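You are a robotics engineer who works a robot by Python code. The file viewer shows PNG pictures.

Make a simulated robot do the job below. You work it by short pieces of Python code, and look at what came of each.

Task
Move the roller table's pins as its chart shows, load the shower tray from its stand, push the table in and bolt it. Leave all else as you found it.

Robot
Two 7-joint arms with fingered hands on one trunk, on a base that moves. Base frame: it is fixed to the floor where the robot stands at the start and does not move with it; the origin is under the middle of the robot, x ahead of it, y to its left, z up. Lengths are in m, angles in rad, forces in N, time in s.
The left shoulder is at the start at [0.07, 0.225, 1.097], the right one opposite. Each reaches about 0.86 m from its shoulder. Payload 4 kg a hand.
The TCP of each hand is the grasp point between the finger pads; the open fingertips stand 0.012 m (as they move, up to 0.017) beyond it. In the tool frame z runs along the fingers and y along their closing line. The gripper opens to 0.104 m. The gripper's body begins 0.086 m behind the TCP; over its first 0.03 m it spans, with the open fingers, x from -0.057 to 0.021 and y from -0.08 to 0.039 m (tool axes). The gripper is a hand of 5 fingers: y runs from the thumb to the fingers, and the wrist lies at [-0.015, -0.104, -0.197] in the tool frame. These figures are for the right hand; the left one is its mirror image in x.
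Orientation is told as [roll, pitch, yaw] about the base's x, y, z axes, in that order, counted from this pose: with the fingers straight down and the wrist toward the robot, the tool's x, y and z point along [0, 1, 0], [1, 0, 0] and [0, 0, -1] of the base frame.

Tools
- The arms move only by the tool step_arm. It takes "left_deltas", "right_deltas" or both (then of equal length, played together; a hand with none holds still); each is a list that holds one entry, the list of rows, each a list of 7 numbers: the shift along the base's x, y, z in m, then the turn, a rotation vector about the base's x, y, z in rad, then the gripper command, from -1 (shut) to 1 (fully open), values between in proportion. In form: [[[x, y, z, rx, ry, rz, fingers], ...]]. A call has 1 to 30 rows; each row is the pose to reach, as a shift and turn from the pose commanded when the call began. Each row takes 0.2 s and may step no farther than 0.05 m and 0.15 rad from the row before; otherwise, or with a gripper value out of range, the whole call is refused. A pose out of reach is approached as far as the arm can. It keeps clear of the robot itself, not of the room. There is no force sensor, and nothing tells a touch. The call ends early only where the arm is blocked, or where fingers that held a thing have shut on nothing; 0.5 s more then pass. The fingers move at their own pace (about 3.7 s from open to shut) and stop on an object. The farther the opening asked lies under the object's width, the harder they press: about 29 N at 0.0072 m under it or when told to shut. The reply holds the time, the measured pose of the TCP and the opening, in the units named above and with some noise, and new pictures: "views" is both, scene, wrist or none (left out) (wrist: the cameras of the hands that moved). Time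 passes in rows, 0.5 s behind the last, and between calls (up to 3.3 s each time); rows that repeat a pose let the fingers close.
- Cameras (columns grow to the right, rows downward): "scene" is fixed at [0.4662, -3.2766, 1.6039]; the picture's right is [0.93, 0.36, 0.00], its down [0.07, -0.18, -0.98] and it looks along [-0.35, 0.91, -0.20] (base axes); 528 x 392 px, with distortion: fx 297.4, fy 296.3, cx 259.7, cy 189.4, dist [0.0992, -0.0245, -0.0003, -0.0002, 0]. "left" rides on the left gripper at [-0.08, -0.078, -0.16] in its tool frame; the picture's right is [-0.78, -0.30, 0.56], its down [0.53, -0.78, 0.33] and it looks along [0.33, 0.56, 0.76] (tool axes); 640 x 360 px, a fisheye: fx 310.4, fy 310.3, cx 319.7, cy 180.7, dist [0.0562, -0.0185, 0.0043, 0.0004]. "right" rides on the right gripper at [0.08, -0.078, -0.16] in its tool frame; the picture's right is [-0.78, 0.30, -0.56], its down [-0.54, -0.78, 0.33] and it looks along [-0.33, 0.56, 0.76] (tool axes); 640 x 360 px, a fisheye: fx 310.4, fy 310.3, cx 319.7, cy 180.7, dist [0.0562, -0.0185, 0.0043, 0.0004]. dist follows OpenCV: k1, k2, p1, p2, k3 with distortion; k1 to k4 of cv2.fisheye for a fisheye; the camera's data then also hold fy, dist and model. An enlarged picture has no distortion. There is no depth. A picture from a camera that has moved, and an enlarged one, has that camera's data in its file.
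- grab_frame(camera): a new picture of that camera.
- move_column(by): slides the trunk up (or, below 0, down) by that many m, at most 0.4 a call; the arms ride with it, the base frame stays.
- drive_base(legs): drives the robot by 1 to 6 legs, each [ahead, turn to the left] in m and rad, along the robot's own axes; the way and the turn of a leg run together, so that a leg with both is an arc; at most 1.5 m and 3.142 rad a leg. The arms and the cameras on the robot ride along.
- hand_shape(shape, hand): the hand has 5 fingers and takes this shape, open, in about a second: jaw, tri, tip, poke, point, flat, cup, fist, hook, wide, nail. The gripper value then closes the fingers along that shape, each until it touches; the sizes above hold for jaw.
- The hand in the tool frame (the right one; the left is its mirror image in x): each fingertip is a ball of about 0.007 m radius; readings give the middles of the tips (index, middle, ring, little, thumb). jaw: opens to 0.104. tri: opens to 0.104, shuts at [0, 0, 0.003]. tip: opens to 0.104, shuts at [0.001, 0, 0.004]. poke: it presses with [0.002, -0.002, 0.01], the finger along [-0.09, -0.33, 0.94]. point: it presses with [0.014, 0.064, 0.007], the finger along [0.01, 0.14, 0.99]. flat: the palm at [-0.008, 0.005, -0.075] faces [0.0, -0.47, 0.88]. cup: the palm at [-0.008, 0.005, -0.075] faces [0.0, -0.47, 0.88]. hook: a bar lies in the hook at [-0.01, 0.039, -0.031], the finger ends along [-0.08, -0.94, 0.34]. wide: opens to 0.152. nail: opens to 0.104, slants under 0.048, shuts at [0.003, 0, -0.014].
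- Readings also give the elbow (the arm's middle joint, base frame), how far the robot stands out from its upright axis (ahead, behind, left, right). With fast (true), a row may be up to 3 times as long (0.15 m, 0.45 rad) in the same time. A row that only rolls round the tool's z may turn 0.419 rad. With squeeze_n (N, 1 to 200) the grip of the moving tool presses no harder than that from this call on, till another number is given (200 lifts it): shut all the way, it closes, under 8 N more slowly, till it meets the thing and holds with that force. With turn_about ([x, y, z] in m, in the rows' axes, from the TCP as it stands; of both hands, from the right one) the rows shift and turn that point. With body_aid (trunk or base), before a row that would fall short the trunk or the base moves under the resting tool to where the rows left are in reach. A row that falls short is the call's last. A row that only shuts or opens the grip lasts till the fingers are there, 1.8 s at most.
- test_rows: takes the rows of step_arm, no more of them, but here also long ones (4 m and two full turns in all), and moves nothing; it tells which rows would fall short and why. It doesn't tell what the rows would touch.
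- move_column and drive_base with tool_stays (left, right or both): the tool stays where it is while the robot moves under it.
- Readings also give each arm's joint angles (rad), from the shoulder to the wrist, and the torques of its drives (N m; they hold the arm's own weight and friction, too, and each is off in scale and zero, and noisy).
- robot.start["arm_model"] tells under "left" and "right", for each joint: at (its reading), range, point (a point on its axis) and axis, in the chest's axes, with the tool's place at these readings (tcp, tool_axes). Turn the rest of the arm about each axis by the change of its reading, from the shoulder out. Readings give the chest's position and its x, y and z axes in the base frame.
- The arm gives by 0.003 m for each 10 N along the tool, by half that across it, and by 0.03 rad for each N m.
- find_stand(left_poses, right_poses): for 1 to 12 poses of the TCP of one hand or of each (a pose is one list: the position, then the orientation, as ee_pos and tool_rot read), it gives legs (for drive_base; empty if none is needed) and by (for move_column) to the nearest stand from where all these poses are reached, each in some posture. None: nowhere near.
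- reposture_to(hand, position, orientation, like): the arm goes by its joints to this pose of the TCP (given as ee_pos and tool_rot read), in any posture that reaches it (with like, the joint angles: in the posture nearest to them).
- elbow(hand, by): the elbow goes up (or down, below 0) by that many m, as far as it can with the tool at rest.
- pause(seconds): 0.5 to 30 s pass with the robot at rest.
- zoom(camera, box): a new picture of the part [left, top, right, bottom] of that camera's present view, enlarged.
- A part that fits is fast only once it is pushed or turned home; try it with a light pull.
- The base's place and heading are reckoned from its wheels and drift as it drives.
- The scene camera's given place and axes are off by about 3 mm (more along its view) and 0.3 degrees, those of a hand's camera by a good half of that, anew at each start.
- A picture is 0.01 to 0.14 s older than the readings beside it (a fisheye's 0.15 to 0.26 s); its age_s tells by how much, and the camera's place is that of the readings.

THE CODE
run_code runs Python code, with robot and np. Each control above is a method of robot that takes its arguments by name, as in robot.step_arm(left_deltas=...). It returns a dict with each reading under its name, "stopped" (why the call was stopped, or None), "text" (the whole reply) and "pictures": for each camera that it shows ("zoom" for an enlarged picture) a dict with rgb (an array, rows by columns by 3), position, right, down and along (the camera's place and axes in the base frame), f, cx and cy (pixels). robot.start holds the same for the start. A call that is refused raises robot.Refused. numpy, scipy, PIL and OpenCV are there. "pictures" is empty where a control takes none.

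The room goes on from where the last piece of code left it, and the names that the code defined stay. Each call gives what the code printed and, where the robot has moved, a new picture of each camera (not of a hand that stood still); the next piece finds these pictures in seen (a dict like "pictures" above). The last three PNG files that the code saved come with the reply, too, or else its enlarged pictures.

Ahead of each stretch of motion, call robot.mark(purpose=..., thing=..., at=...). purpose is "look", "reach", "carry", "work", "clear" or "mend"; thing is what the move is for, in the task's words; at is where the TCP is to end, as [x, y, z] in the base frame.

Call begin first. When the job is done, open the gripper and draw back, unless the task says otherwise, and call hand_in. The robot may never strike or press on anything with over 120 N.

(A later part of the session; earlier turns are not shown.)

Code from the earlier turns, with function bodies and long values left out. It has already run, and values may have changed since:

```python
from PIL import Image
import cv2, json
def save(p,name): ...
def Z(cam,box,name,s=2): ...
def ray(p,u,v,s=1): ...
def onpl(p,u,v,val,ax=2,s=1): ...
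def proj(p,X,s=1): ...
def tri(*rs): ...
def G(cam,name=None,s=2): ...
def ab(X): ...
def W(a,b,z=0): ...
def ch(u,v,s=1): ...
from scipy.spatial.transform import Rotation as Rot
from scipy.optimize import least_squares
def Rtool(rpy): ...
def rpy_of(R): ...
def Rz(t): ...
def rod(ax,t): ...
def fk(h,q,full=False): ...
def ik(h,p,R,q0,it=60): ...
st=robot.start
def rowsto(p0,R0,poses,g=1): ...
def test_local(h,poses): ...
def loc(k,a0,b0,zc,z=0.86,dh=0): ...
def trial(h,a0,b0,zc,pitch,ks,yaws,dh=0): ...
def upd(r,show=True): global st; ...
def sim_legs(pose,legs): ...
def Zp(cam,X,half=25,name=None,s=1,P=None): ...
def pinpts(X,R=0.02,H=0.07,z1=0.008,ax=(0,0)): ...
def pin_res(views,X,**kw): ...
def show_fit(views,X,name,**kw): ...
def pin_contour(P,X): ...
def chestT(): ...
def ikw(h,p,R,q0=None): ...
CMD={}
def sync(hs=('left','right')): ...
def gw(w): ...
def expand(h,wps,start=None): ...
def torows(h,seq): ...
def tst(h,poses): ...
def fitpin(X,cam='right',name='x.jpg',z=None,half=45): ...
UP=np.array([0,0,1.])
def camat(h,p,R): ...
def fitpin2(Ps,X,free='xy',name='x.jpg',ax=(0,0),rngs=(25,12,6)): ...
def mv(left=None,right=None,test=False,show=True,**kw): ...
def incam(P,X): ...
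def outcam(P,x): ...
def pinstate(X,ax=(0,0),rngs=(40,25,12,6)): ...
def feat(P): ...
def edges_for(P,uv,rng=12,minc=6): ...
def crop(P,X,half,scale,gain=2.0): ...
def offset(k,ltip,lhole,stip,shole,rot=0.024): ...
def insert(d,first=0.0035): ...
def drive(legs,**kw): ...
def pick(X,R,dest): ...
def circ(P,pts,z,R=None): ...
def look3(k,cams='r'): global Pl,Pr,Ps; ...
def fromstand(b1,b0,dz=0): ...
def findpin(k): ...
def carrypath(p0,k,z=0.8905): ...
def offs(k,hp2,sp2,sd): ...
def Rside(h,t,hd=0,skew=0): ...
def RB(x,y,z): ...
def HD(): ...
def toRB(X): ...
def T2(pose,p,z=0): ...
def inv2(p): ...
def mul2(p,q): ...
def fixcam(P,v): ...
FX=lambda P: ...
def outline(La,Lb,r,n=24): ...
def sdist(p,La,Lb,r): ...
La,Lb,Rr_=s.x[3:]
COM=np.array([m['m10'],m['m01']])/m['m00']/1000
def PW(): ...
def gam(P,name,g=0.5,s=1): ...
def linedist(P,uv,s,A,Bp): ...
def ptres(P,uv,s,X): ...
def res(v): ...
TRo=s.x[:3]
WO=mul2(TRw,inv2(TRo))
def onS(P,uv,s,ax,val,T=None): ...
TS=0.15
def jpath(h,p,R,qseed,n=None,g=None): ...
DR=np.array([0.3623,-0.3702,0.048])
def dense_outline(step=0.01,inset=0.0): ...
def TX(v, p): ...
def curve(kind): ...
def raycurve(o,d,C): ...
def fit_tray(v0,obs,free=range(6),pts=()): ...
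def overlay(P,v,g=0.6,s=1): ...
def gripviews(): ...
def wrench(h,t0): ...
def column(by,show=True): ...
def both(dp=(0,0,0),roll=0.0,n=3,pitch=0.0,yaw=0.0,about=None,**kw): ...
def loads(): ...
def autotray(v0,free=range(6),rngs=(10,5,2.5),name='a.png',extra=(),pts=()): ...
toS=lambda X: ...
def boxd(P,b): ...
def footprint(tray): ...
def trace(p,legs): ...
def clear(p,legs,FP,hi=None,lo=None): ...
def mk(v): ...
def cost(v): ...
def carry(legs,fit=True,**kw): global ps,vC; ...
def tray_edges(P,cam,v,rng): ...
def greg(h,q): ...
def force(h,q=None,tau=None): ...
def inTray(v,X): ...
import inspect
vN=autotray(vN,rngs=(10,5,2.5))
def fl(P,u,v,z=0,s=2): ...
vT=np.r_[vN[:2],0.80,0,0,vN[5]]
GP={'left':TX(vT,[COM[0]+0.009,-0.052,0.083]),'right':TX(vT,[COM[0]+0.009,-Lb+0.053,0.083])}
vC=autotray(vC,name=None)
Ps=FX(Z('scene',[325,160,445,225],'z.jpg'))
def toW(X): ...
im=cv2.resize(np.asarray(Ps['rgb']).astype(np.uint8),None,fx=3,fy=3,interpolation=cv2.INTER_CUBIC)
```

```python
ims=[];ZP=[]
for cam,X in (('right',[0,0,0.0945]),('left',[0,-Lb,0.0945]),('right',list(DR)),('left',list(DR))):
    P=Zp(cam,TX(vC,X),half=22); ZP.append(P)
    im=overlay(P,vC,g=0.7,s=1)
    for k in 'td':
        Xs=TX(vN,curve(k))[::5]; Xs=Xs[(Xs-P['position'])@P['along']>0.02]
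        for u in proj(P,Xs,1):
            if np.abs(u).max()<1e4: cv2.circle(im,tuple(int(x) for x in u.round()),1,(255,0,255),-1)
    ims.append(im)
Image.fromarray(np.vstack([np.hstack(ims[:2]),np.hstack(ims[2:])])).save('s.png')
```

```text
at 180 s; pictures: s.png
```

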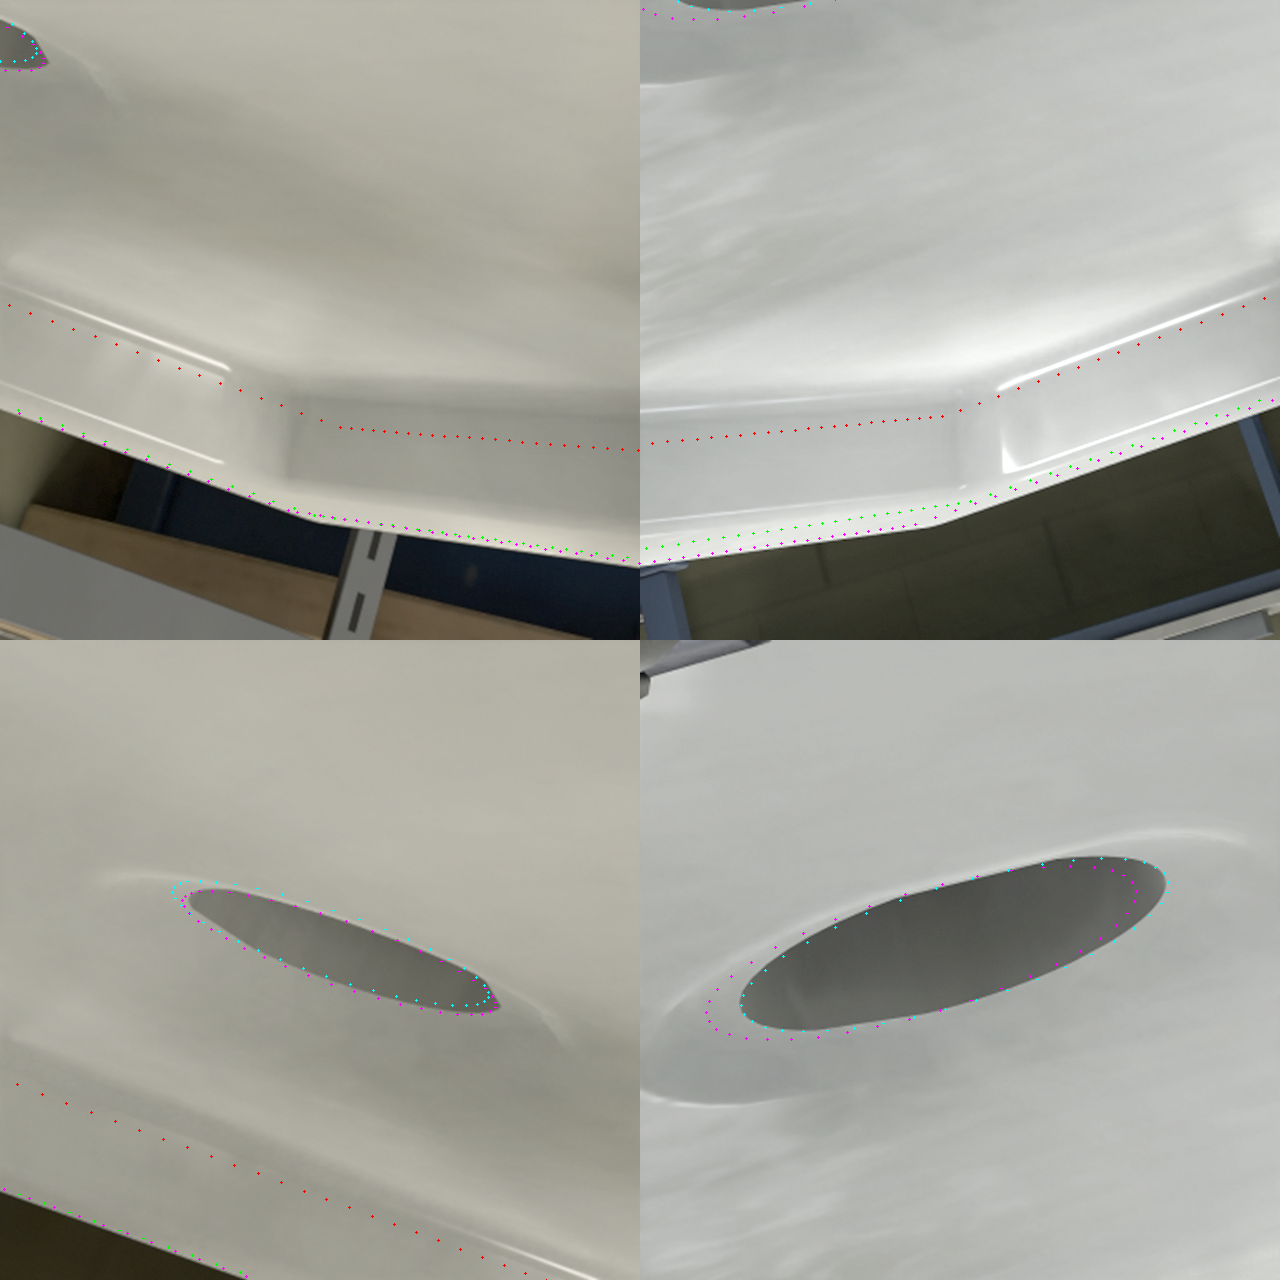

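```python
def fitfree(v0,extra={},pts={},free=(0,1,5),flat=True,sig=0.006):
    Ps={c:G(c) for c in ('left','right')}; v=np.array(v0,float)
    if flat: v[2:5]=[0.80,0,0]
    cw={c:np.zeros(6) for c in Ps}; free=list(free)
    for rng in (10,5,3):
        obs={c:[(Ps[c],s,k,E) for _,s,k,E in tray_edges(fixcam(Ps[c],cw[c]),c,v,rng)]+extra.get(c,[]) for c in Ps}
        rs={c:[(ray(P,*uv,s),k) for P,s,k,uvs in obs[c] for uv in uvs] for c in Ps}
        def res(w):
            vv=v.copy(); vv[free]=w[12:]; Cs={k:TX(vv,curve(k)) for k in 'std'}; r=[]
            for i,c in enumerate(Ps):
                x=w[6*i:6*i+6]; Rr=Rot.from_rotvec(x[:3]).as_matrix()
                r+=[2*raycurve(o+x[3:],Rr@d,Cs[k]) for (o,d),k in rs[c]]
                for P,uv,X in pts.get(c,[]):
                    Xw=TX(vv,X); r+=list(4*ptres(fixcam(P,x),uv,1,Xw)/(0.001+0.003*np.linalg.norm(Xw-P['position'])))
                r+=list(x[:3]/sig)+list(x[3:]/0.002)
            return np.array(r)
        s=least_squares(res,np.r_[cw['left'],cw['right'],v[free]],loss='soft_l1',x_scale=0.01)
        cw={'left':s.x[:6],'right':s.x[6:12]}; v[free]=s.x[12:]
    print('tray',v,'RB',toRB(v[:3]),'yaw rel',round(v[5]-HD(),4),'res',np.median(np.abs(s.fun)).round(2),cw)
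    for h in Ps: print(h,inTray(v,st[h+'_ee_pos']))
    return v,cw
ex={'right':[(ZP[0],1,'t',[(0,408),(160,465),(480,543),(639,567)])],'left':[(ZP[1],1,'t',[(0,566),(150,545),(460,468),(639,403)])]}
pt={'right':[(ZP[0],(318,521),[0.002,-0.002,0.0945]),(ZP[2],(344,312),DR)],'left':[(ZP[1],(295,526),[0.002,-Lb+0.002,0.0945])]}
vF,cw=fitfree(vC,ex,pt)
vF2,cw2=fitfree(vN,ex,pt)
```

```text
tray [0.5501 0.1711 0.8    0.     0.     0.2112] RB [0.4844 0.0363 0.8   ] yaw rel -0.0148 res 0.36 {'left': array([ 0.0053,  0.0024,  0.0069, -0.0002,  0.0009,  0.0023]), 'right': array([-0.0067,  0.0028, -0.0094,  0.0002, -0.0009,  0.0016])}
left [ 0.5062 -0.0496  0.0832]
right [ 0.4933 -0.9468  0.0831]
tray [0.5503 0.1711 0.8    0.     0.     0.2112] RB [0.4846 0.0363 0.8   ] yaw rel -0.0148 res 0.35 {'left': array([ 0.0051,  0.0024,  0.0072, -0.0002,  0.0008,  0.0022]), 'right': array([-0.0068,  0.0031, -0.0096,  0.0002, -0.0008,  0.0014])}
left [ 0.506  -0.0496  0.0832]
right [ 0.493  -0.9467  0.0831]
at 180 s; pictures: none, as the robot has not moved
```

```python
vT=vF.copy()
GP['right']=TX(vT,[0.5105,-Lb+0.053,0.083])
robot.mark(purpose='mend',thing='shower tray',at=GP['right'].tolist())
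mv(right=[(CMD['right'][0],CMD['right'][1],gw(0.04),1),(GP['right'],Rside('right',TS,vT[5]),gw(0.04),2),(GP['right'],Rside('right',TS,vT[5]),-1,1)])
loads()
vF,cw=fitfree(vF)
```

```text
183.8 right [0.6596, -0.2883, 0.883] err [-0.1 -0.3  0. ] rerr [ 0.033  0.005 -0.002] w 0.0151 q [0.641, 1.131, -0.588, 1.028, 2.002, -1.682, 1.325] el [0.3773, -0.4357, 1.0455] tau [11.47, 12.94, 6.29, 2.94, 1.29, 0.19, 0.21]
left RB [0.4975 0.4624 0.8833] dtau [ 0.  -0.5 -1.   0.5 -0.8  0.1  0.1] rot [-0.03   0.001 -0.028] fy [0.0164, 0.0047, 0.0098, 0.0382, -0.0162]
right RB [ 0.4883 -0.4359  0.883 ] dtau [ 1.9  0.3  0.5  0.2 -0.6  0.6 -0.1] rot [ 0.033 -0.002 -0.017] fy [0.0113, 0.0025, 0.0095, 0.0448, -0.0174]
tilt -0.0007 chest [0.0903, 0.0269, 1.1578]
tray [0.5453 0.1694 0.8    0.     0.     0.2061] RB [0.4795 0.0358 0.8   ] yaw rel -0.0199 res 0.35 {'left': array([ 0.0019,  0.0031, -0.0028, -0.0001,  0.0002,  0.0027]), 'right': array([-0.0044,  0.0005,  0.0016,  0.0001, -0.0002,  0.0024])}
left [ 0.509  -0.049   0.0833]
right [ 0.5177 -0.9473  0.083 ]
at 184 s; pictures: scene, right
```

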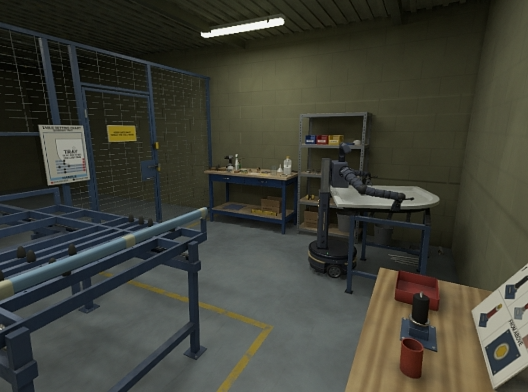

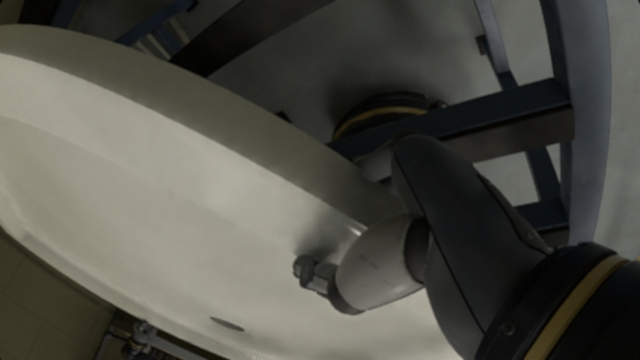

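```python
vC=vF.copy(); ps=mul2(inv2(TRo),st['robot x, y, heading']); print(ps)
robot.mark(purpose='carry',thing='shower tray',at=(CMD['right'][0]+0.06*UP).tolist())
both((-0.004,0,0.062),roll=0.04,pitch=-0.015,n=13)
loads(); print({h:force(h)[0] for h in GP})
vC[2]+=0.035; vC=autotray(vC,rngs=(20,10,5,2.5))
for h in GP: print(h,inTray(vC,st[h+'_ee_pos']))
```

```text
[-0.0619 -0.5019  0.3621]
186.9 left [0.4674, 0.5914, 0.9218] err [  4.7   2.4 -23.3] rerr [-0.082 -0.007  0.001] w 0.0166 q [0.946, 1.176, -0.911, 0.887, 2.115, -1.773, 1.229] el [0.1593, 0.5799, 1.0831] tau [33.26, 22.96, 18.0, 6.28, 9.45, -1.77, -0.11]
186.9 right [0.66, -0.2872, 0.9232] err [  4.2   1.7 -21.7] rerr [ 0.074  0.031 -0.002] w 0.0155 q [0.648, 1.197, -0.548, 1.121, 2.053, -1.714, 1.401] el [0.3656, -0.4522, 1.0642] tau [27.58, 22.65, 19.33, 8.34, 7.35, -0.69, 0.16]
left RB [0.4982 0.4645 0.9218] dtau [21.  10.9 13.8  4.   8.4 -1.5 -0. ] rot [-0.041 -0.004 -0.024] fy [0.0184, 0.0078, 0.0155, 0.039, -0.0116]
right RB [ 0.489  -0.4349  0.9232] dtau [18.  10.  13.5  5.6  5.4 -0.3 -0.2] rot [ 0.039 -0.001 -0.017] fy [0.0131, 0.006, 0.0147, 0.0387, -0.0158]
tilt -0.0104 chest [0.0998, 0.0306, 1.1578]
{'left': array([  7.9,   5.5, -53.4,   0.5,   0.7,  -1.4]), 'right': array([  3.4,  -8.2, -46.5,   0.1,  -0.1,   0.8])}
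tray [ 0.5479  0.1745  0.8348 -0.0018 -0.0348  0.2016] RB [0.4831 0.0401 0.8348] yaw rel -0.0244 res 0.18 [11, 21, 10, 19, 21, 17]
left [ 0.5072 -0.0514  0.0876]
right [ 0.5199 -0.9508  0.0869]
at 187 s; pictures: scene, right, left, a.png
```

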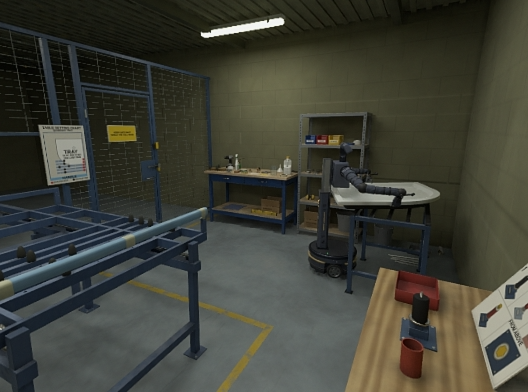

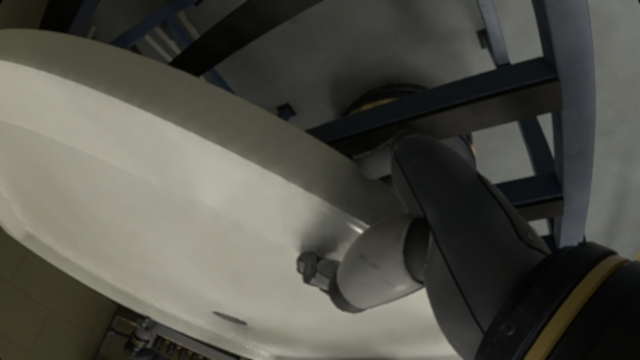

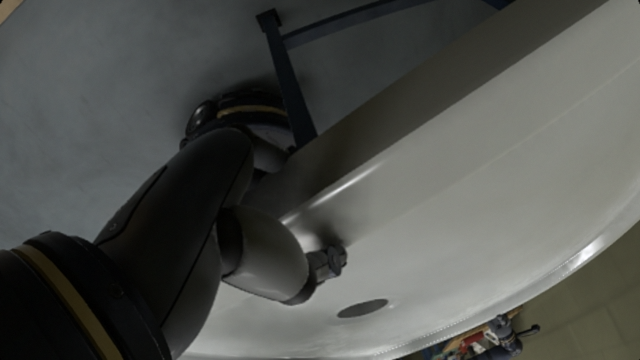

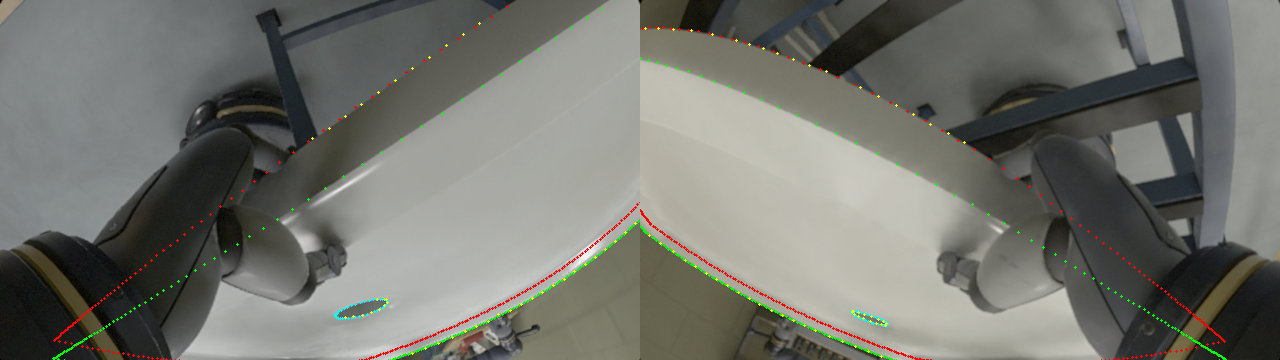

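```python
robot.mark(purpose='carry',thing='shower tray',at=RB(0.48,-0.455,0.94).tolist())
both((0.018,-0.018,0.015),roll=0.01,pitch=0.015,yaw=0.02,n=6,show=False)
loads(); print({h:force(h)[0] for h in GP}); print(st['time'])
vC[:3]+=Rz(HD())@[0.018,-0.018,0.015]; vC[5]+=0.02
r=carry([[-0.04,0]]); print({h:force(h)[0] for h in GP})
for h in GP: print(h,inTray(vC,st[h+'_ee_pos']))
```

```text
left RB [0.508  0.4455 0.9363] dtau [21.8 10.4 14.7  5.   8.6 -1.   0. ] rot [-0.036  0.015 -0.008] fy [0.0184, 0.0078, 0.0155, 0.0387, -0.0133]
right RB [ 0.5187 -0.4545  0.9368] dtau [21.5  5.4 10.7  7.9  5.2 -1.  -0.1] rot [0.037 0.012 0.003] fy [0.0131, 0.006, 0.0147, 0.0387, -0.0158]
tilt -0.0114 chest [0.1013, 0.0295, 1.1571]
{'left': array([ 10.4,   7. , -54.2,   0.3,   0.8,  -1.6]), 'right': array([  4.4, -10.6, -47.5,   0.5,  -0.1,   0.9])}
188.4
stopped stopped in leg 1: the robot was blocked; the commanded pose is now the measured one 191.2 {'stopped in leg 1': 'the robot was blocked; the commanded pose is now the measured one'}
planned [-0.0993 -0.516   0.3621] odom [-0.0934 -0.5172  0.3641]
left RB [0.5122 0.4497 0.9348] dtau [21.1 11.4 14.6  4.2  8.4 -1.1 -0.1] rot [-0.037  0.018 -0.005] fy [0.0184, 0.0098, 0.0175, 0.0387, -0.0133]
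right RB [ 0.5225 -0.4517  0.9381] dtau [20.6  6.8 10.9  6.7  5.1 -1.1 -0.2] rot [0.039 0.014 0.006] fy [0.0147, 0.0055, 0.0146, 0.0387, -0.0139]
tilt -0.0228 chest [0.0735, 0.0241, 1.1594]
tray [ 0.5401  0.1529  0.8506 -0.0041 -0.0187  0.2467] RB [0.5057 0.023  0.8506] yaw rel 0.0187 res 0.25 [11, 21, 11, 20, 21, 15]
{'left': array([ 11.5,   5.3, -53.4,   0.4,   0.9,  -1.4]), 'right': array([  5.8,  -7.4, -46.4,   0.1,  -0. ,   0.8])}
left [ 0.5156 -0.0497  0.0856]
right [ 0.5091 -0.9511  0.0854]
at 191 s; pictures: scene, right, left, a.png
```

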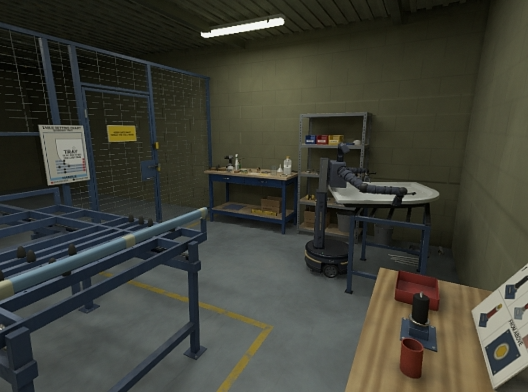

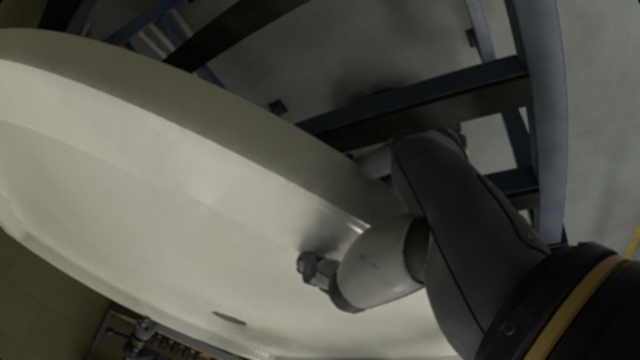

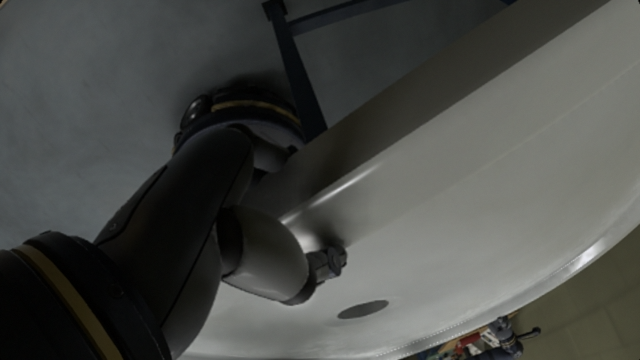

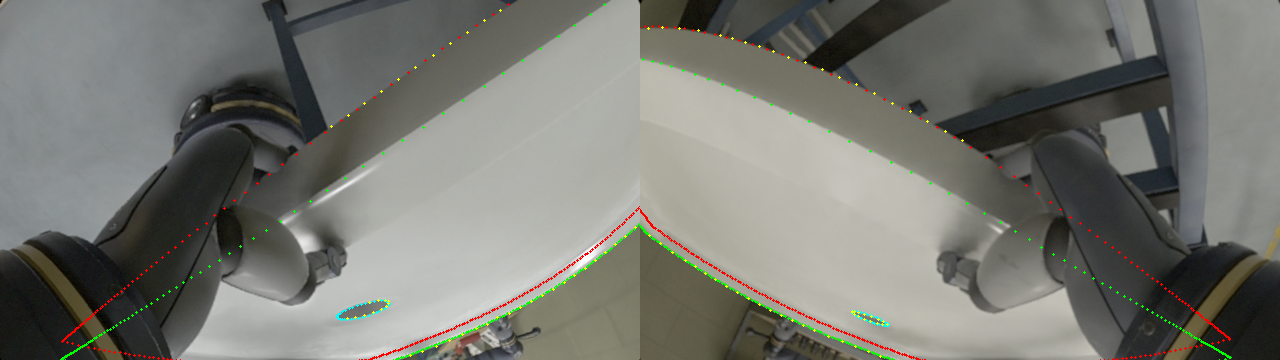

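```python
print(st['text'])
print([k for k in robot.start if k not in st])
for k in robot.start:
    if k not in st and k not in ('pictures',): print(k,robot.start[k])
for h in CMD: print(h,CMD[h][0],np.array(st[h+'_ee_pos'])-CMD[h][0])
Ps=Z('scene',[295,220,375,290],'s.png',s=3)
```

```text
time: 191.2
left_ee_pos: [0.45, 0.57, 0.9348]
left_tool_rot: [0.157, 1.456, 1.949]
left_gripper_width: 0.0174
left_shape: jaw
left_fingertips: [[-0.0058, 0.0184, 0.0027], [0.0116, 0.0098, 0.0027], [0.0271, 0.0175, -0.0014], [0.0412, 0.0387, -0.0134], [-0.0007, -0.0133, 0.0019]]
left_joint angles: [0.951, 1.201, -0.899, 0.99, 2.133, -1.74, 1.337]
left_joint torques: [33.43, 23.5, 18.77, 6.51, 9.43, -1.44, -0.2]
left_elbow: [0.1152, 0.5724, 1.0895]
right_ee_pos: [0.6638, -0.3057, 0.9381]
right_tool_rot: [-0.127, 1.459, -1.463]
right_gripper_width: 0.0159
right_shape: jaw
right_fingertips: [[0.0066, 0.0147, 0.0013], [-0.0119, 0.0055, 0.0024], [-0.0272, 0.0146, -0.0007], [-0.0417, 0.0387, -0.0131], [-0.0015, -0.0139, 0.0023]]
right_joint angles: [0.867, 1.082, -0.581, 0.892, 1.908, -1.873, 1.351]
right_joint torques: [30.25, 19.37, 16.75, 9.45, 6.99, -1.43, 0.11]
right_elbow: [0.3638, -0.4319, 1.0649]
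trunk travel left (down, up): [-0.652, 0.288]
robot x, y, heading: [0.0527, 0.0162, 0.228]
stands out: [0.558, 0.27, 0.689, 0.694]
chest position: [0.0735, 0.0241, 1.1594]
chest axes: [[0.9743, 0.2241, -0.0228], [-0.2242, 0.9745, -0.0007], [0.022, 0.0058, 0.9997]]
stopped in leg 1: the robot was blocked; the commanded pose is now the measured one
['arm_model']
arm_model {'left': {'at': [1.31615, 0.57509, -0.71105, 1.88914, 0.91176, -1.97013, 0.84701], 'range': [[-1.15192, 2.96706], [-0.40143, 2.56563], [-2.56563, 2.56563], [0.03491, 2.51327], [-2.86234, 2.86234], [-2.00713, 2.00713], [-3.00197, 3.00197]], 'point': [[0.0698, 0.155, 0.0001], [0.0698, 0.225, 0.0001], [0.1502, 0.2789, -0.0208], [0.3485, 0.3936, -0.0567], [0.3924, 0.332, 0.0105], [0.4457, 0.1865, 0.1534], [0.4788, 0.1865, 0.1095]], 'axis': [[0.0, -1.0, 0.0], [0.2517, 0.0, 0.9678], [-0.8121, -0.544, 0.2112], [0.2347, -0.6358, -0.7353], [-0.2532, 0.6903, -0.6777], [-0.5983, -0.6622, -0.451], [-0.602, 0.0, 0.7985]], 'slides': [False, False, False, False, False, False, False], 'tcp': [0.5502, 0.1715, -0.0439], 'tool_axes': [[0.0, 1.0, 0.0], [1.0, 0.0, 0.0002], [0.0002, 0.0, -1.0]]}, 'right': {'at': [1.27549, 0.96133, -0.84247, 1.94796, -2.05879, 1.64567, -2.3651], 'range': [[-1.15192, 2.96706], [-0.40143, 2.56563], [-2.56563, 2.56563], [0.03491, 2.51327], [-2.86234, 2.86234], [-2.00713, 2.00713], [-3.00197, 3.00197]], 'point': [[0.0698, -0.155, 0.0001], [0.0698, -0.225, 0.0001], [0.124, -0.3061, -0.0164], [0.2661, -0.487, -0.0457], [0.3339, -0.4297, 0.003], [0.444, -0.2823, 0.1059], [0.4771, -0.2823, 0.0619]], 'axis': [[0.0, -1.0, 0.0], [-0.2908, 0.0, -0.9568], [0.5477, -0.8199, -0.1665], [-0.3051, -0.381, 0.8728], [0.5225, 0.6993, 0.4879], [-0.5603, 0.7129, -0.4218], [0.6018, 0.0005, -0.7986]], 'slides': [False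, False, False, False, False, False, False], 'tcp': [0.5485, -0.2672, -0.0914], 'tool_axes': [[-0.0008, 1.0, 0.0], [1.0, 0.0008, 0.0], [0.0, 0.0, -1.0]]}}
left [0.4411 0.5633 0.9601] [ 0.0089  0.0067 -0.0253]
right [ 0.6535 -0.31    0.9599] [ 0.0103  0.0043 -0.0218]
at 191 s; pictures: s.png
```

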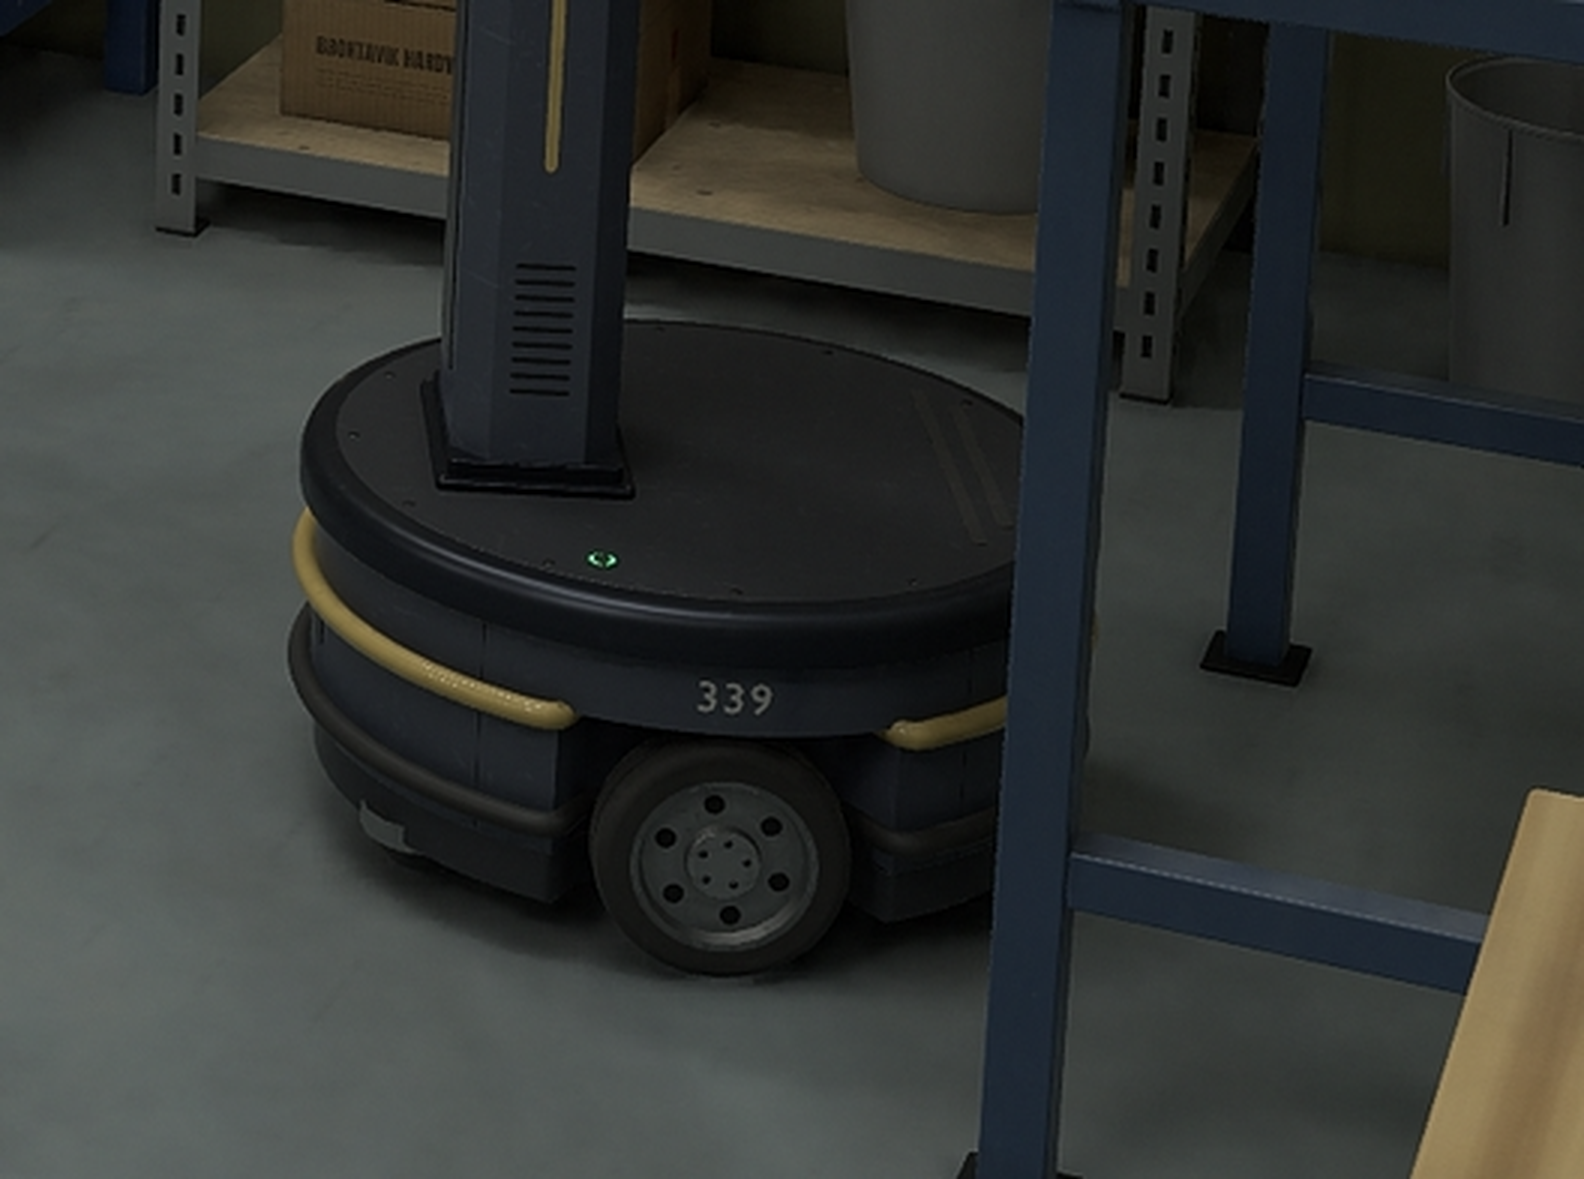

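```python
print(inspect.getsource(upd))
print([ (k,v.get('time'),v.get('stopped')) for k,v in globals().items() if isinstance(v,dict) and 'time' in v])
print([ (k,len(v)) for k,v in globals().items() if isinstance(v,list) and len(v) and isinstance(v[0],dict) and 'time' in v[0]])
r_=robot.test_rows(left_deltas=[[[0,0,0,0,0,0,-1]]],right_deltas=[[[0,0,0,0,0,0,-1]]]); print(r_['text'])
r_=robot.test_rows(left_deltas=[[[0.3,0,0,0,0,0,-1]]]); print(r_['text'])
print({c:G(c).get('age_s') for c in ('left','right','scene')})
```

```text
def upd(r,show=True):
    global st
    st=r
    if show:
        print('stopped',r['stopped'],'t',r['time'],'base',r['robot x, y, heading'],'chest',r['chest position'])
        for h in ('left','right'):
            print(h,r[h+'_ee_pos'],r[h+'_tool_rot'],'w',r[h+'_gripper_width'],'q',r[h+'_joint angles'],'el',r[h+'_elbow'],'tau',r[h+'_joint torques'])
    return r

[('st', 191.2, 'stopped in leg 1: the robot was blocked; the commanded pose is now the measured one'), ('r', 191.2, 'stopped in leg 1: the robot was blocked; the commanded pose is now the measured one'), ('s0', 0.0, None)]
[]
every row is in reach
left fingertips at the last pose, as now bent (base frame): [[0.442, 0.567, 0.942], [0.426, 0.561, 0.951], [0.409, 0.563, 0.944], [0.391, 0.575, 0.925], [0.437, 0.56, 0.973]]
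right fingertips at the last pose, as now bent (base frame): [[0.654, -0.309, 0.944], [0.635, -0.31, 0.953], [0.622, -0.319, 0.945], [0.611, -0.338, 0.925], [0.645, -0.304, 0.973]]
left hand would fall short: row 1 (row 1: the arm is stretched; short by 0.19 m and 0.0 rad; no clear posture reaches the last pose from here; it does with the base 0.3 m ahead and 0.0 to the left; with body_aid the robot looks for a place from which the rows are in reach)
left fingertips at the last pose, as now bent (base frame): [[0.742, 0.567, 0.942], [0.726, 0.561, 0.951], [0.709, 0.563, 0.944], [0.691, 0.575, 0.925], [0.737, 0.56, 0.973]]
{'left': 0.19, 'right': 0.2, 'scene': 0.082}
at 191 s; pictures: scene
```

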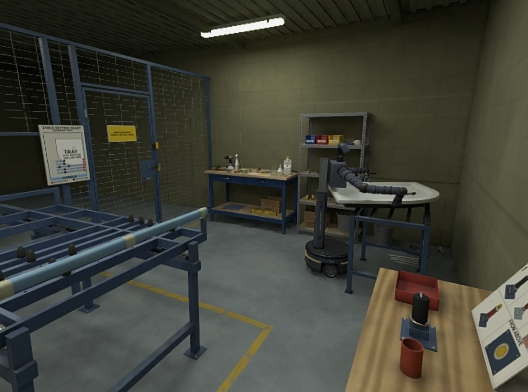

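```python
LOG=[]
def brief(tag=''):
    LOG.append({k:v for k,v in st.items() if k!='pictures'})
    A=np.array(st['chest axes'])
    print(tag,st['time'],st['stopped'],'base',st['robot x, y, heading'],'tilt',A[0][2],A[1][2],'cz',st['chest position'][2],*[f"| {h[0]} err {(Rz(-HD())@(np.array(st[h+'_ee_pos'])-CMD[h][0])*1000).round(0)} F {(Rz(-HD())@force(h)[0][:3]).round(0)}" for h in CMD])
def aim():
    r_=robot.test_rows(left_deltas=[[[0,0,0,0,0,0,CMD['left'][2]]]],right_deltas=[[[0,0,0,0,0,0,CMD['right'][2]]]]); o={}
    for h in CMD:
        T=np.array([v for k,v in r_.items() if k.startswith(h+' fingertips at')][0]); F=np.array(st[h+'_fingertips'])
        o[h]=(T-F@CMD[h][1].T).mean(0)
    return o
brief(); a_=aim(); print({h:(a_[h]-CMD[h][0]) for h in CMD})
robot.mark(purpose='mend',thing='shower tray',at=CMD['right'][0].tolist())
for i in range(4):
    both(n=1,show=False); brief()
    if abs(st['chest axes'][0][2]+0.0114)>0.02:
        both((0,0,-0.07),roll=-0.04,n=5,show=False); brief('lowered'); break
```

```text
191.2 stopped in leg 1: the robot was blocked; the commanded pose is now the measured one base [0.0527, 0.0162, 0.228] tilt -0.0228 -0.0007 cz 1.1594 | l err [ 10.   4. -25.] F [ 12.   3. -53.] | r err [ 11.   2. -22.] F [  4.  -9. -46.]
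{'left': array([-0.0048,  0.0009,  0.0006]), 'right': array([-0.0063,  0.0013, -0.0005])}
 191.9 None base [0.0475, 0.0198, 0.226] tilt -0.0066 -0.0005 cz 1.157 | l err [ -7.   3. -19.] F [  7.   4. -54.] | r err [ -6.   3. -15.] F [ -3.  -8. -46.]
 192.5 None base [0.0471, 0.0176, 0.225] tilt -0.0163 -0.0004 cz 1.1568 | l err [  6.   3. -23.] F [ 13.   3. -54.] | r err [  6.   3. -20.] F [  3.  -9. -47.]
 193.1 None base [0.0469, 0.0176, 0.227] tilt -0.013 -0.0004 cz 1.1569 | l err [  5.   3. -24.] F [ 11.   3. -55.] | r err [  3.   3. -22.] F [  2.  -9. -48.]
 193.4 None base [0.0468, 0.0176, 0.227] tilt -0.0102 -0.0004 cz 1.1567 | l err [  2.   4. -22.] F [ 11.   5. -54.] | r err [  1.   3. -20.] F [  1.  -9. -46.]
at 193 s; pictures: scene, right, left
```

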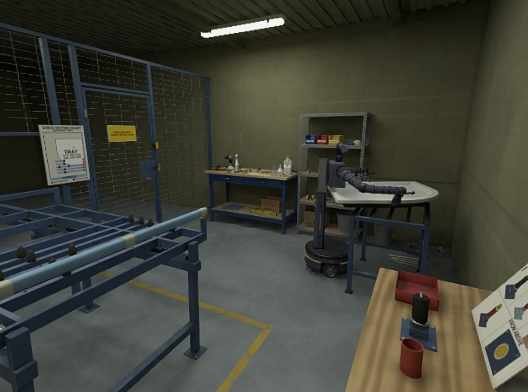

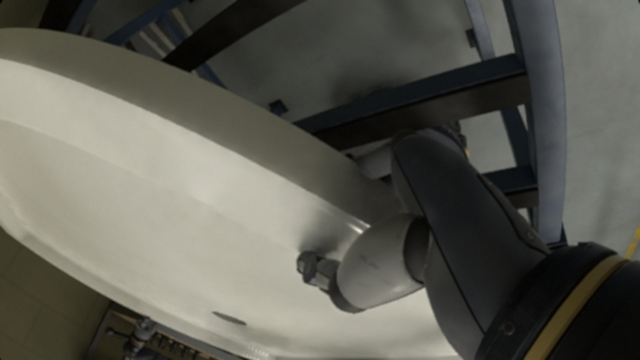

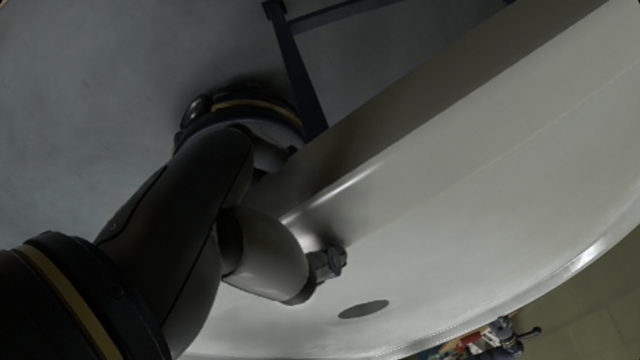

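```python
def resync():
    a_=aim()
    for h in CMD: CMD[h]=(a_[h],CMD[h][1],CMD[h][2])
resync()
upd(robot.pause(seconds=3.0),False); brief()
a_=aim(); print({h:(a_[h]-CMD[h][0]) for h in CMD})
Ps=Z('scene',[310,150,370,215],'s.png',s=2)
```

```text
196.4 None base [0.0468, 0.0176, 0.227] tilt -0.0112 -0.0004 cz 1.1567 | l err [  6.   1. -24.] F [ 10.   5. -54.] | r err [  8.  -0. -19.] F [  1.  -9. -47.]
{'left': array([0.0001, 0.0001, 0.    ]), 'right': array([-0.0001,  0.0001, -0.0001])}
at 196 s; pictures: scene, s.png
```

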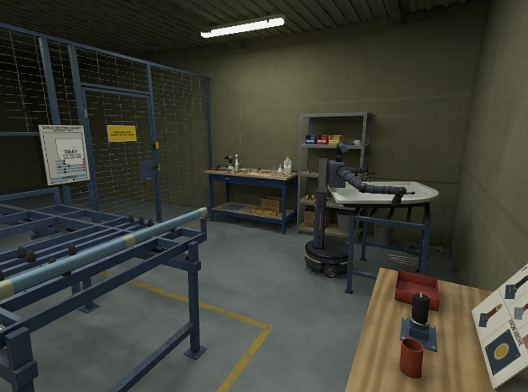

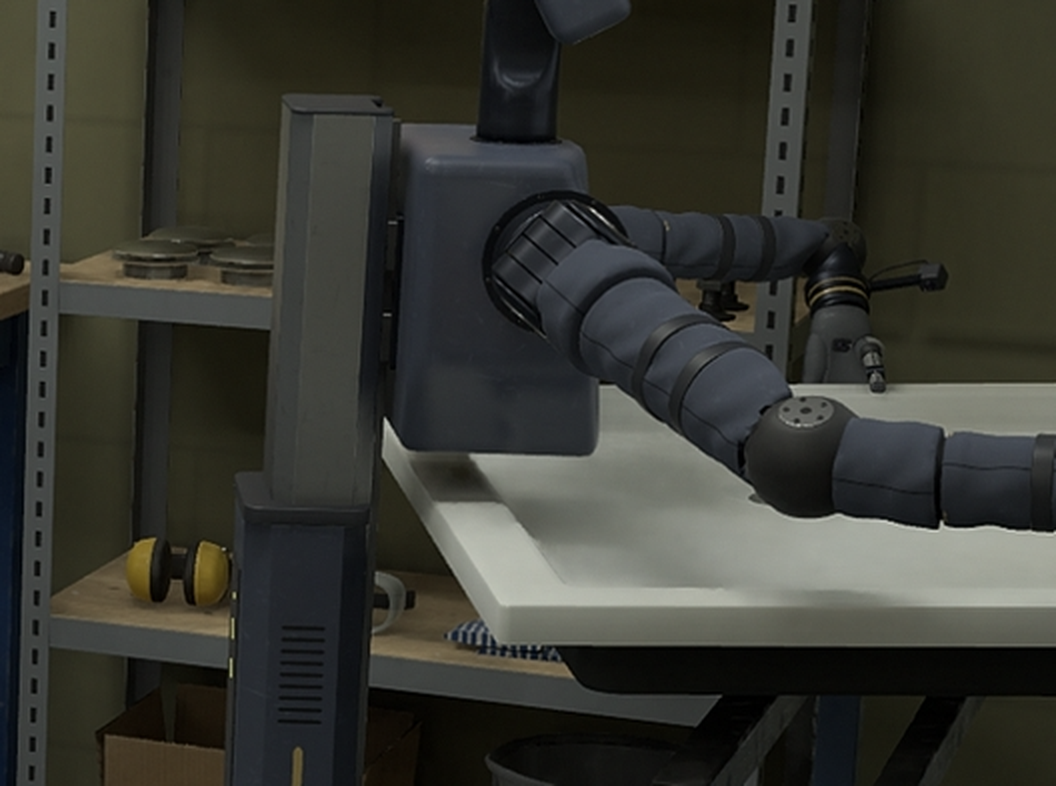

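```python
def ride(legs,**kw):
    global ps,vC
    b0=np.array(st['robot x, y, heading']); t0=st['time']
    r=robot.drive_base(legs=[[float(a),float(b)] for a,b in legs],**kw); upd(r,False)
    b1=np.array(st['robot x, y, heading']); d=mul2(inv2(b0),b1); d[2]=(d[2]+np.pi)%(2*np.pi)-np.pi; ps=mul2(ps,d)
    old={h:CMD[h][0].copy() for h in CMD}
    if not kw.get('tool_stays'):
        for h in CMD: CMD[h]=(CMD[h][0],Rz(d[2])@CMD[h][1],CMD[h][2])
        D=mul2(b1,inv2(b0)); vC=np.r_[T2(D,vC[:2],vC[2]),vC[3],vC[4],b1[2]+((vC[5]-b0[2]+np.pi)%(2*np.pi)-np.pi)]
    resync()
    print('dt',round(r['time']-t0,1),'moved',d,'ps',ps,'aim RB',[toRB(CMD[h][0]) for h in CMD],{k:v for k,v in r.items() if k not in robot.start and 'allow a turn' not in k}); brief(); return r
ps=mul2(inv2(TRo),st['robot x, y, heading'])
robot.mark(purpose='carry',thing='shower tray',at=T2(mul2(st['robot x, y, heading'],[0,0,-0.2]),[0.5,-0.455],0.94).tolist())
both((-0.02,0,-0.008),yaw=-0.012,pitch=0.005,n=5,show=False); brief()
vC[:3]+=Rz(HD())@[-0.025,0,-0.008]; vC[5]-=0.012
r=ride([[0,-0.2]])
both(n=1,show=False); brief()
vC=autotray(vC,rngs=(20,10,5,2.5))
for h in GP: print(h,inTray(vC,st[h+'_ee_pos']))
```

```text
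197.9 None base [0.0468, 0.0176, 0.227] tilt -0.0106 -0.0005 cz 1.1566 | l err [  6.   2. -22.] F [ 12.   2. -55.] | r err [  7.  -0. -19.] F [  1.  -7. -46.]
dt 1.7 moved [ 0.0028  0.0019 -0.199 ] ps [-0.0975 -0.5138  0.1641] aim RB [array([0.4843, 0.4439, 0.9531]), array([ 0.4834, -0.4542,  0.9513])] {}
 199.6 None base [0.0491, 0.0201, 0.028] tilt -0.0105 0.0003 cz 1.1569 | l err [  5.  -0. -21.] F [ 12.   2. -55.] | r err [  7.  -1. -17.] F [  2.  -9. -47.]
 200.2 None base [0.0491, 0.0201, 0.03] tilt -0.0106 0.0001 cz 1.1569 | l err [  6.   1. -22.] F [ 11.   5. -54.] | r err [  7.  -1. -18.] F [  2.  -7. -47.]
tray [ 0.5261  0.0524  0.8457 -0.0046 -0.0275  0.019 ] RB [0.4777 0.018  0.8457] yaw rel -0.011 res 0.18 [13, 21, 10, 19, 21, 16]
left [ 0.5102 -0.0502  0.0872]
right [ 0.519  -0.9505  0.0853]
at 200 s; pictures: scene, right, left, a.png
```

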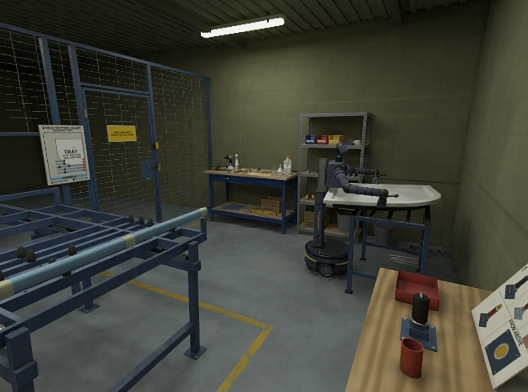

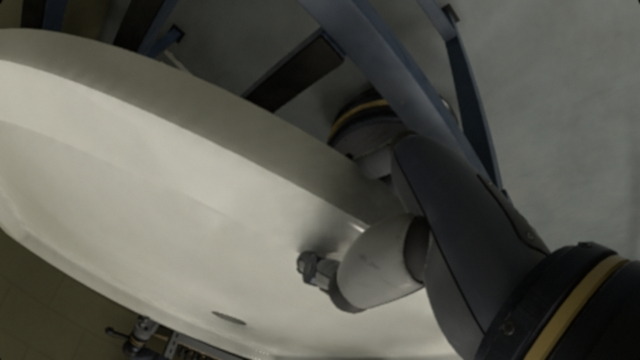

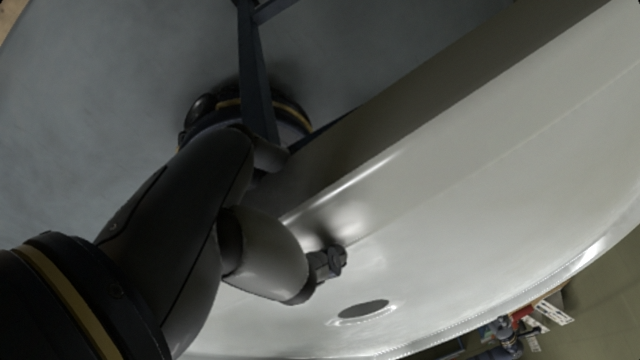

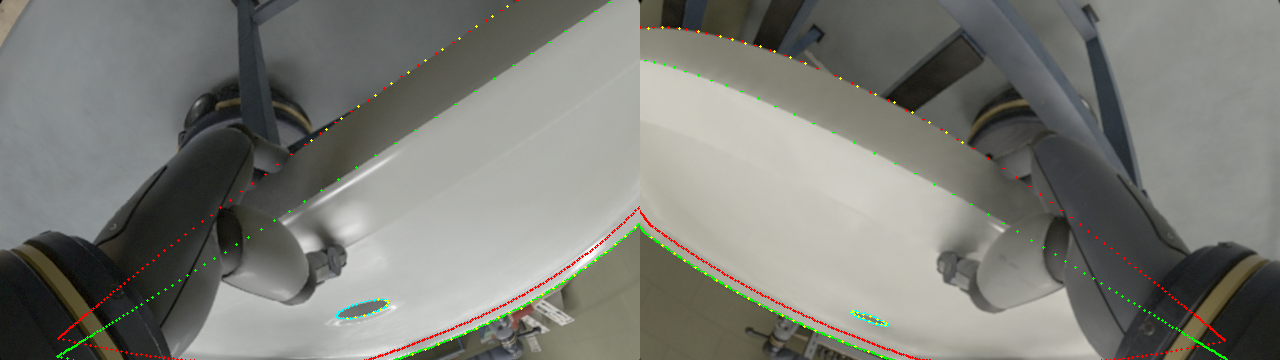

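```python
robot.mark(purpose='carry',thing='shower tray',at=T2(mul2(st['robot x, y, heading'],[0,0,-0.85]),[0.49,-0.455],0.935).tolist())
r=ride([[0,-0.85]])
vC=autotray(vC,rngs=(20,10,5,2.5))
for h in GP: print(h,inTray(vC,st[h+'_ee_pos']))
```

```text
dt 2.7 moved [-0.0013 -0.0054 -0.822 ] ps [-0.0979 -0.5193 -0.6579] aim RB [array([0.4827, 0.4485, 0.953 ]), array([ 0.4807, -0.45  ,  0.9513])] {}
 202.9 None base [0.048, 0.0147, -0.792] tilt -0.0107 -0.0014 cz 1.157 | l err [  6.   3. -21.] F [  3.  12. -54.] | r err [  7.  -0. -16.] F [  8.  -3. -46.]
tray [ 0.397  -0.3068  0.8457 -0.0086 -0.0282 -0.7992] RB [0.474  0.0225 0.8457] yaw rel -0.0072 res 0.19 [10, 21, 10, 20, 21, 14]
left [ 0.5139 -0.0477  0.0896]
right [ 0.519  -0.9491  0.0848]
at 203 s; pictures: scene, right, left, a.png
```

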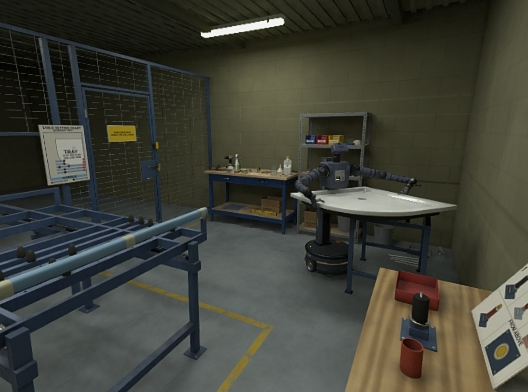

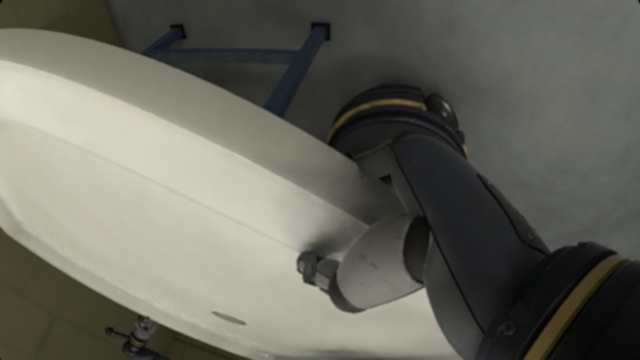

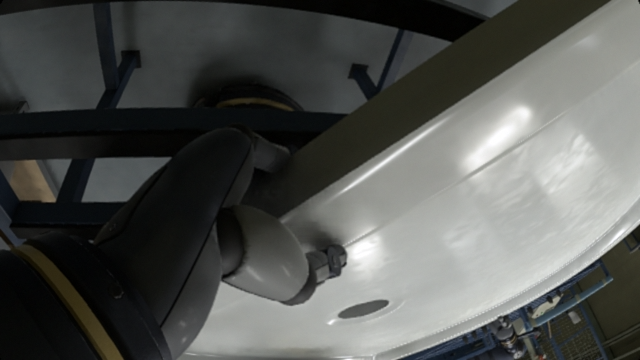

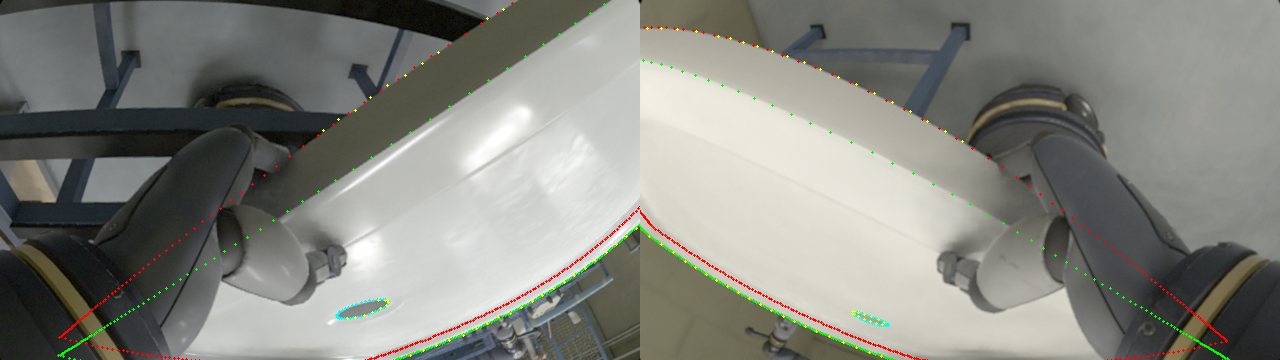

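```python
def brief(tag=''):
    LOG.append({k:v for k,v in st.items() if k!='pictures'})
    A=np.array(st['chest axes'])
    print(tag,st['time'],st['stopped'],'tilt',A[0][2],A[1][2],'cz',st['chest position'][2],*[f"| {h[0]} err {(Rz(-HD())@(np.array(st[h+'_ee_pos'])-CMD[h][0])*1000).round(0)} F {force(h)[0][:3].round(0)}" for h in CMD])
robot.mark(purpose='carry',thing='shower tray',at=RB(0.55,-0.45,0.935).tolist())
r=ride([[x,0] for x in (0.006,0.012,0.012,0.012,0.012,0.006)])
```

```text
dt 2.5 moved [ 0.0542  0.0061 -0.003 ] ps [-0.0513 -0.5476 -0.6609] aim RB [array([0.4864, 0.4433, 0.9529]), array([ 0.4864, -0.4551,  0.9513])] {}
 205.4 None tilt -0.0117 -0.0004 cz 1.1572 | l err [  7.   0. -22.] F [ 12.   5. -54.] | r err [  8.  -1. -18.] F [  3.  -7. -47.]
at 205 s; pictures: scene, right, left
```

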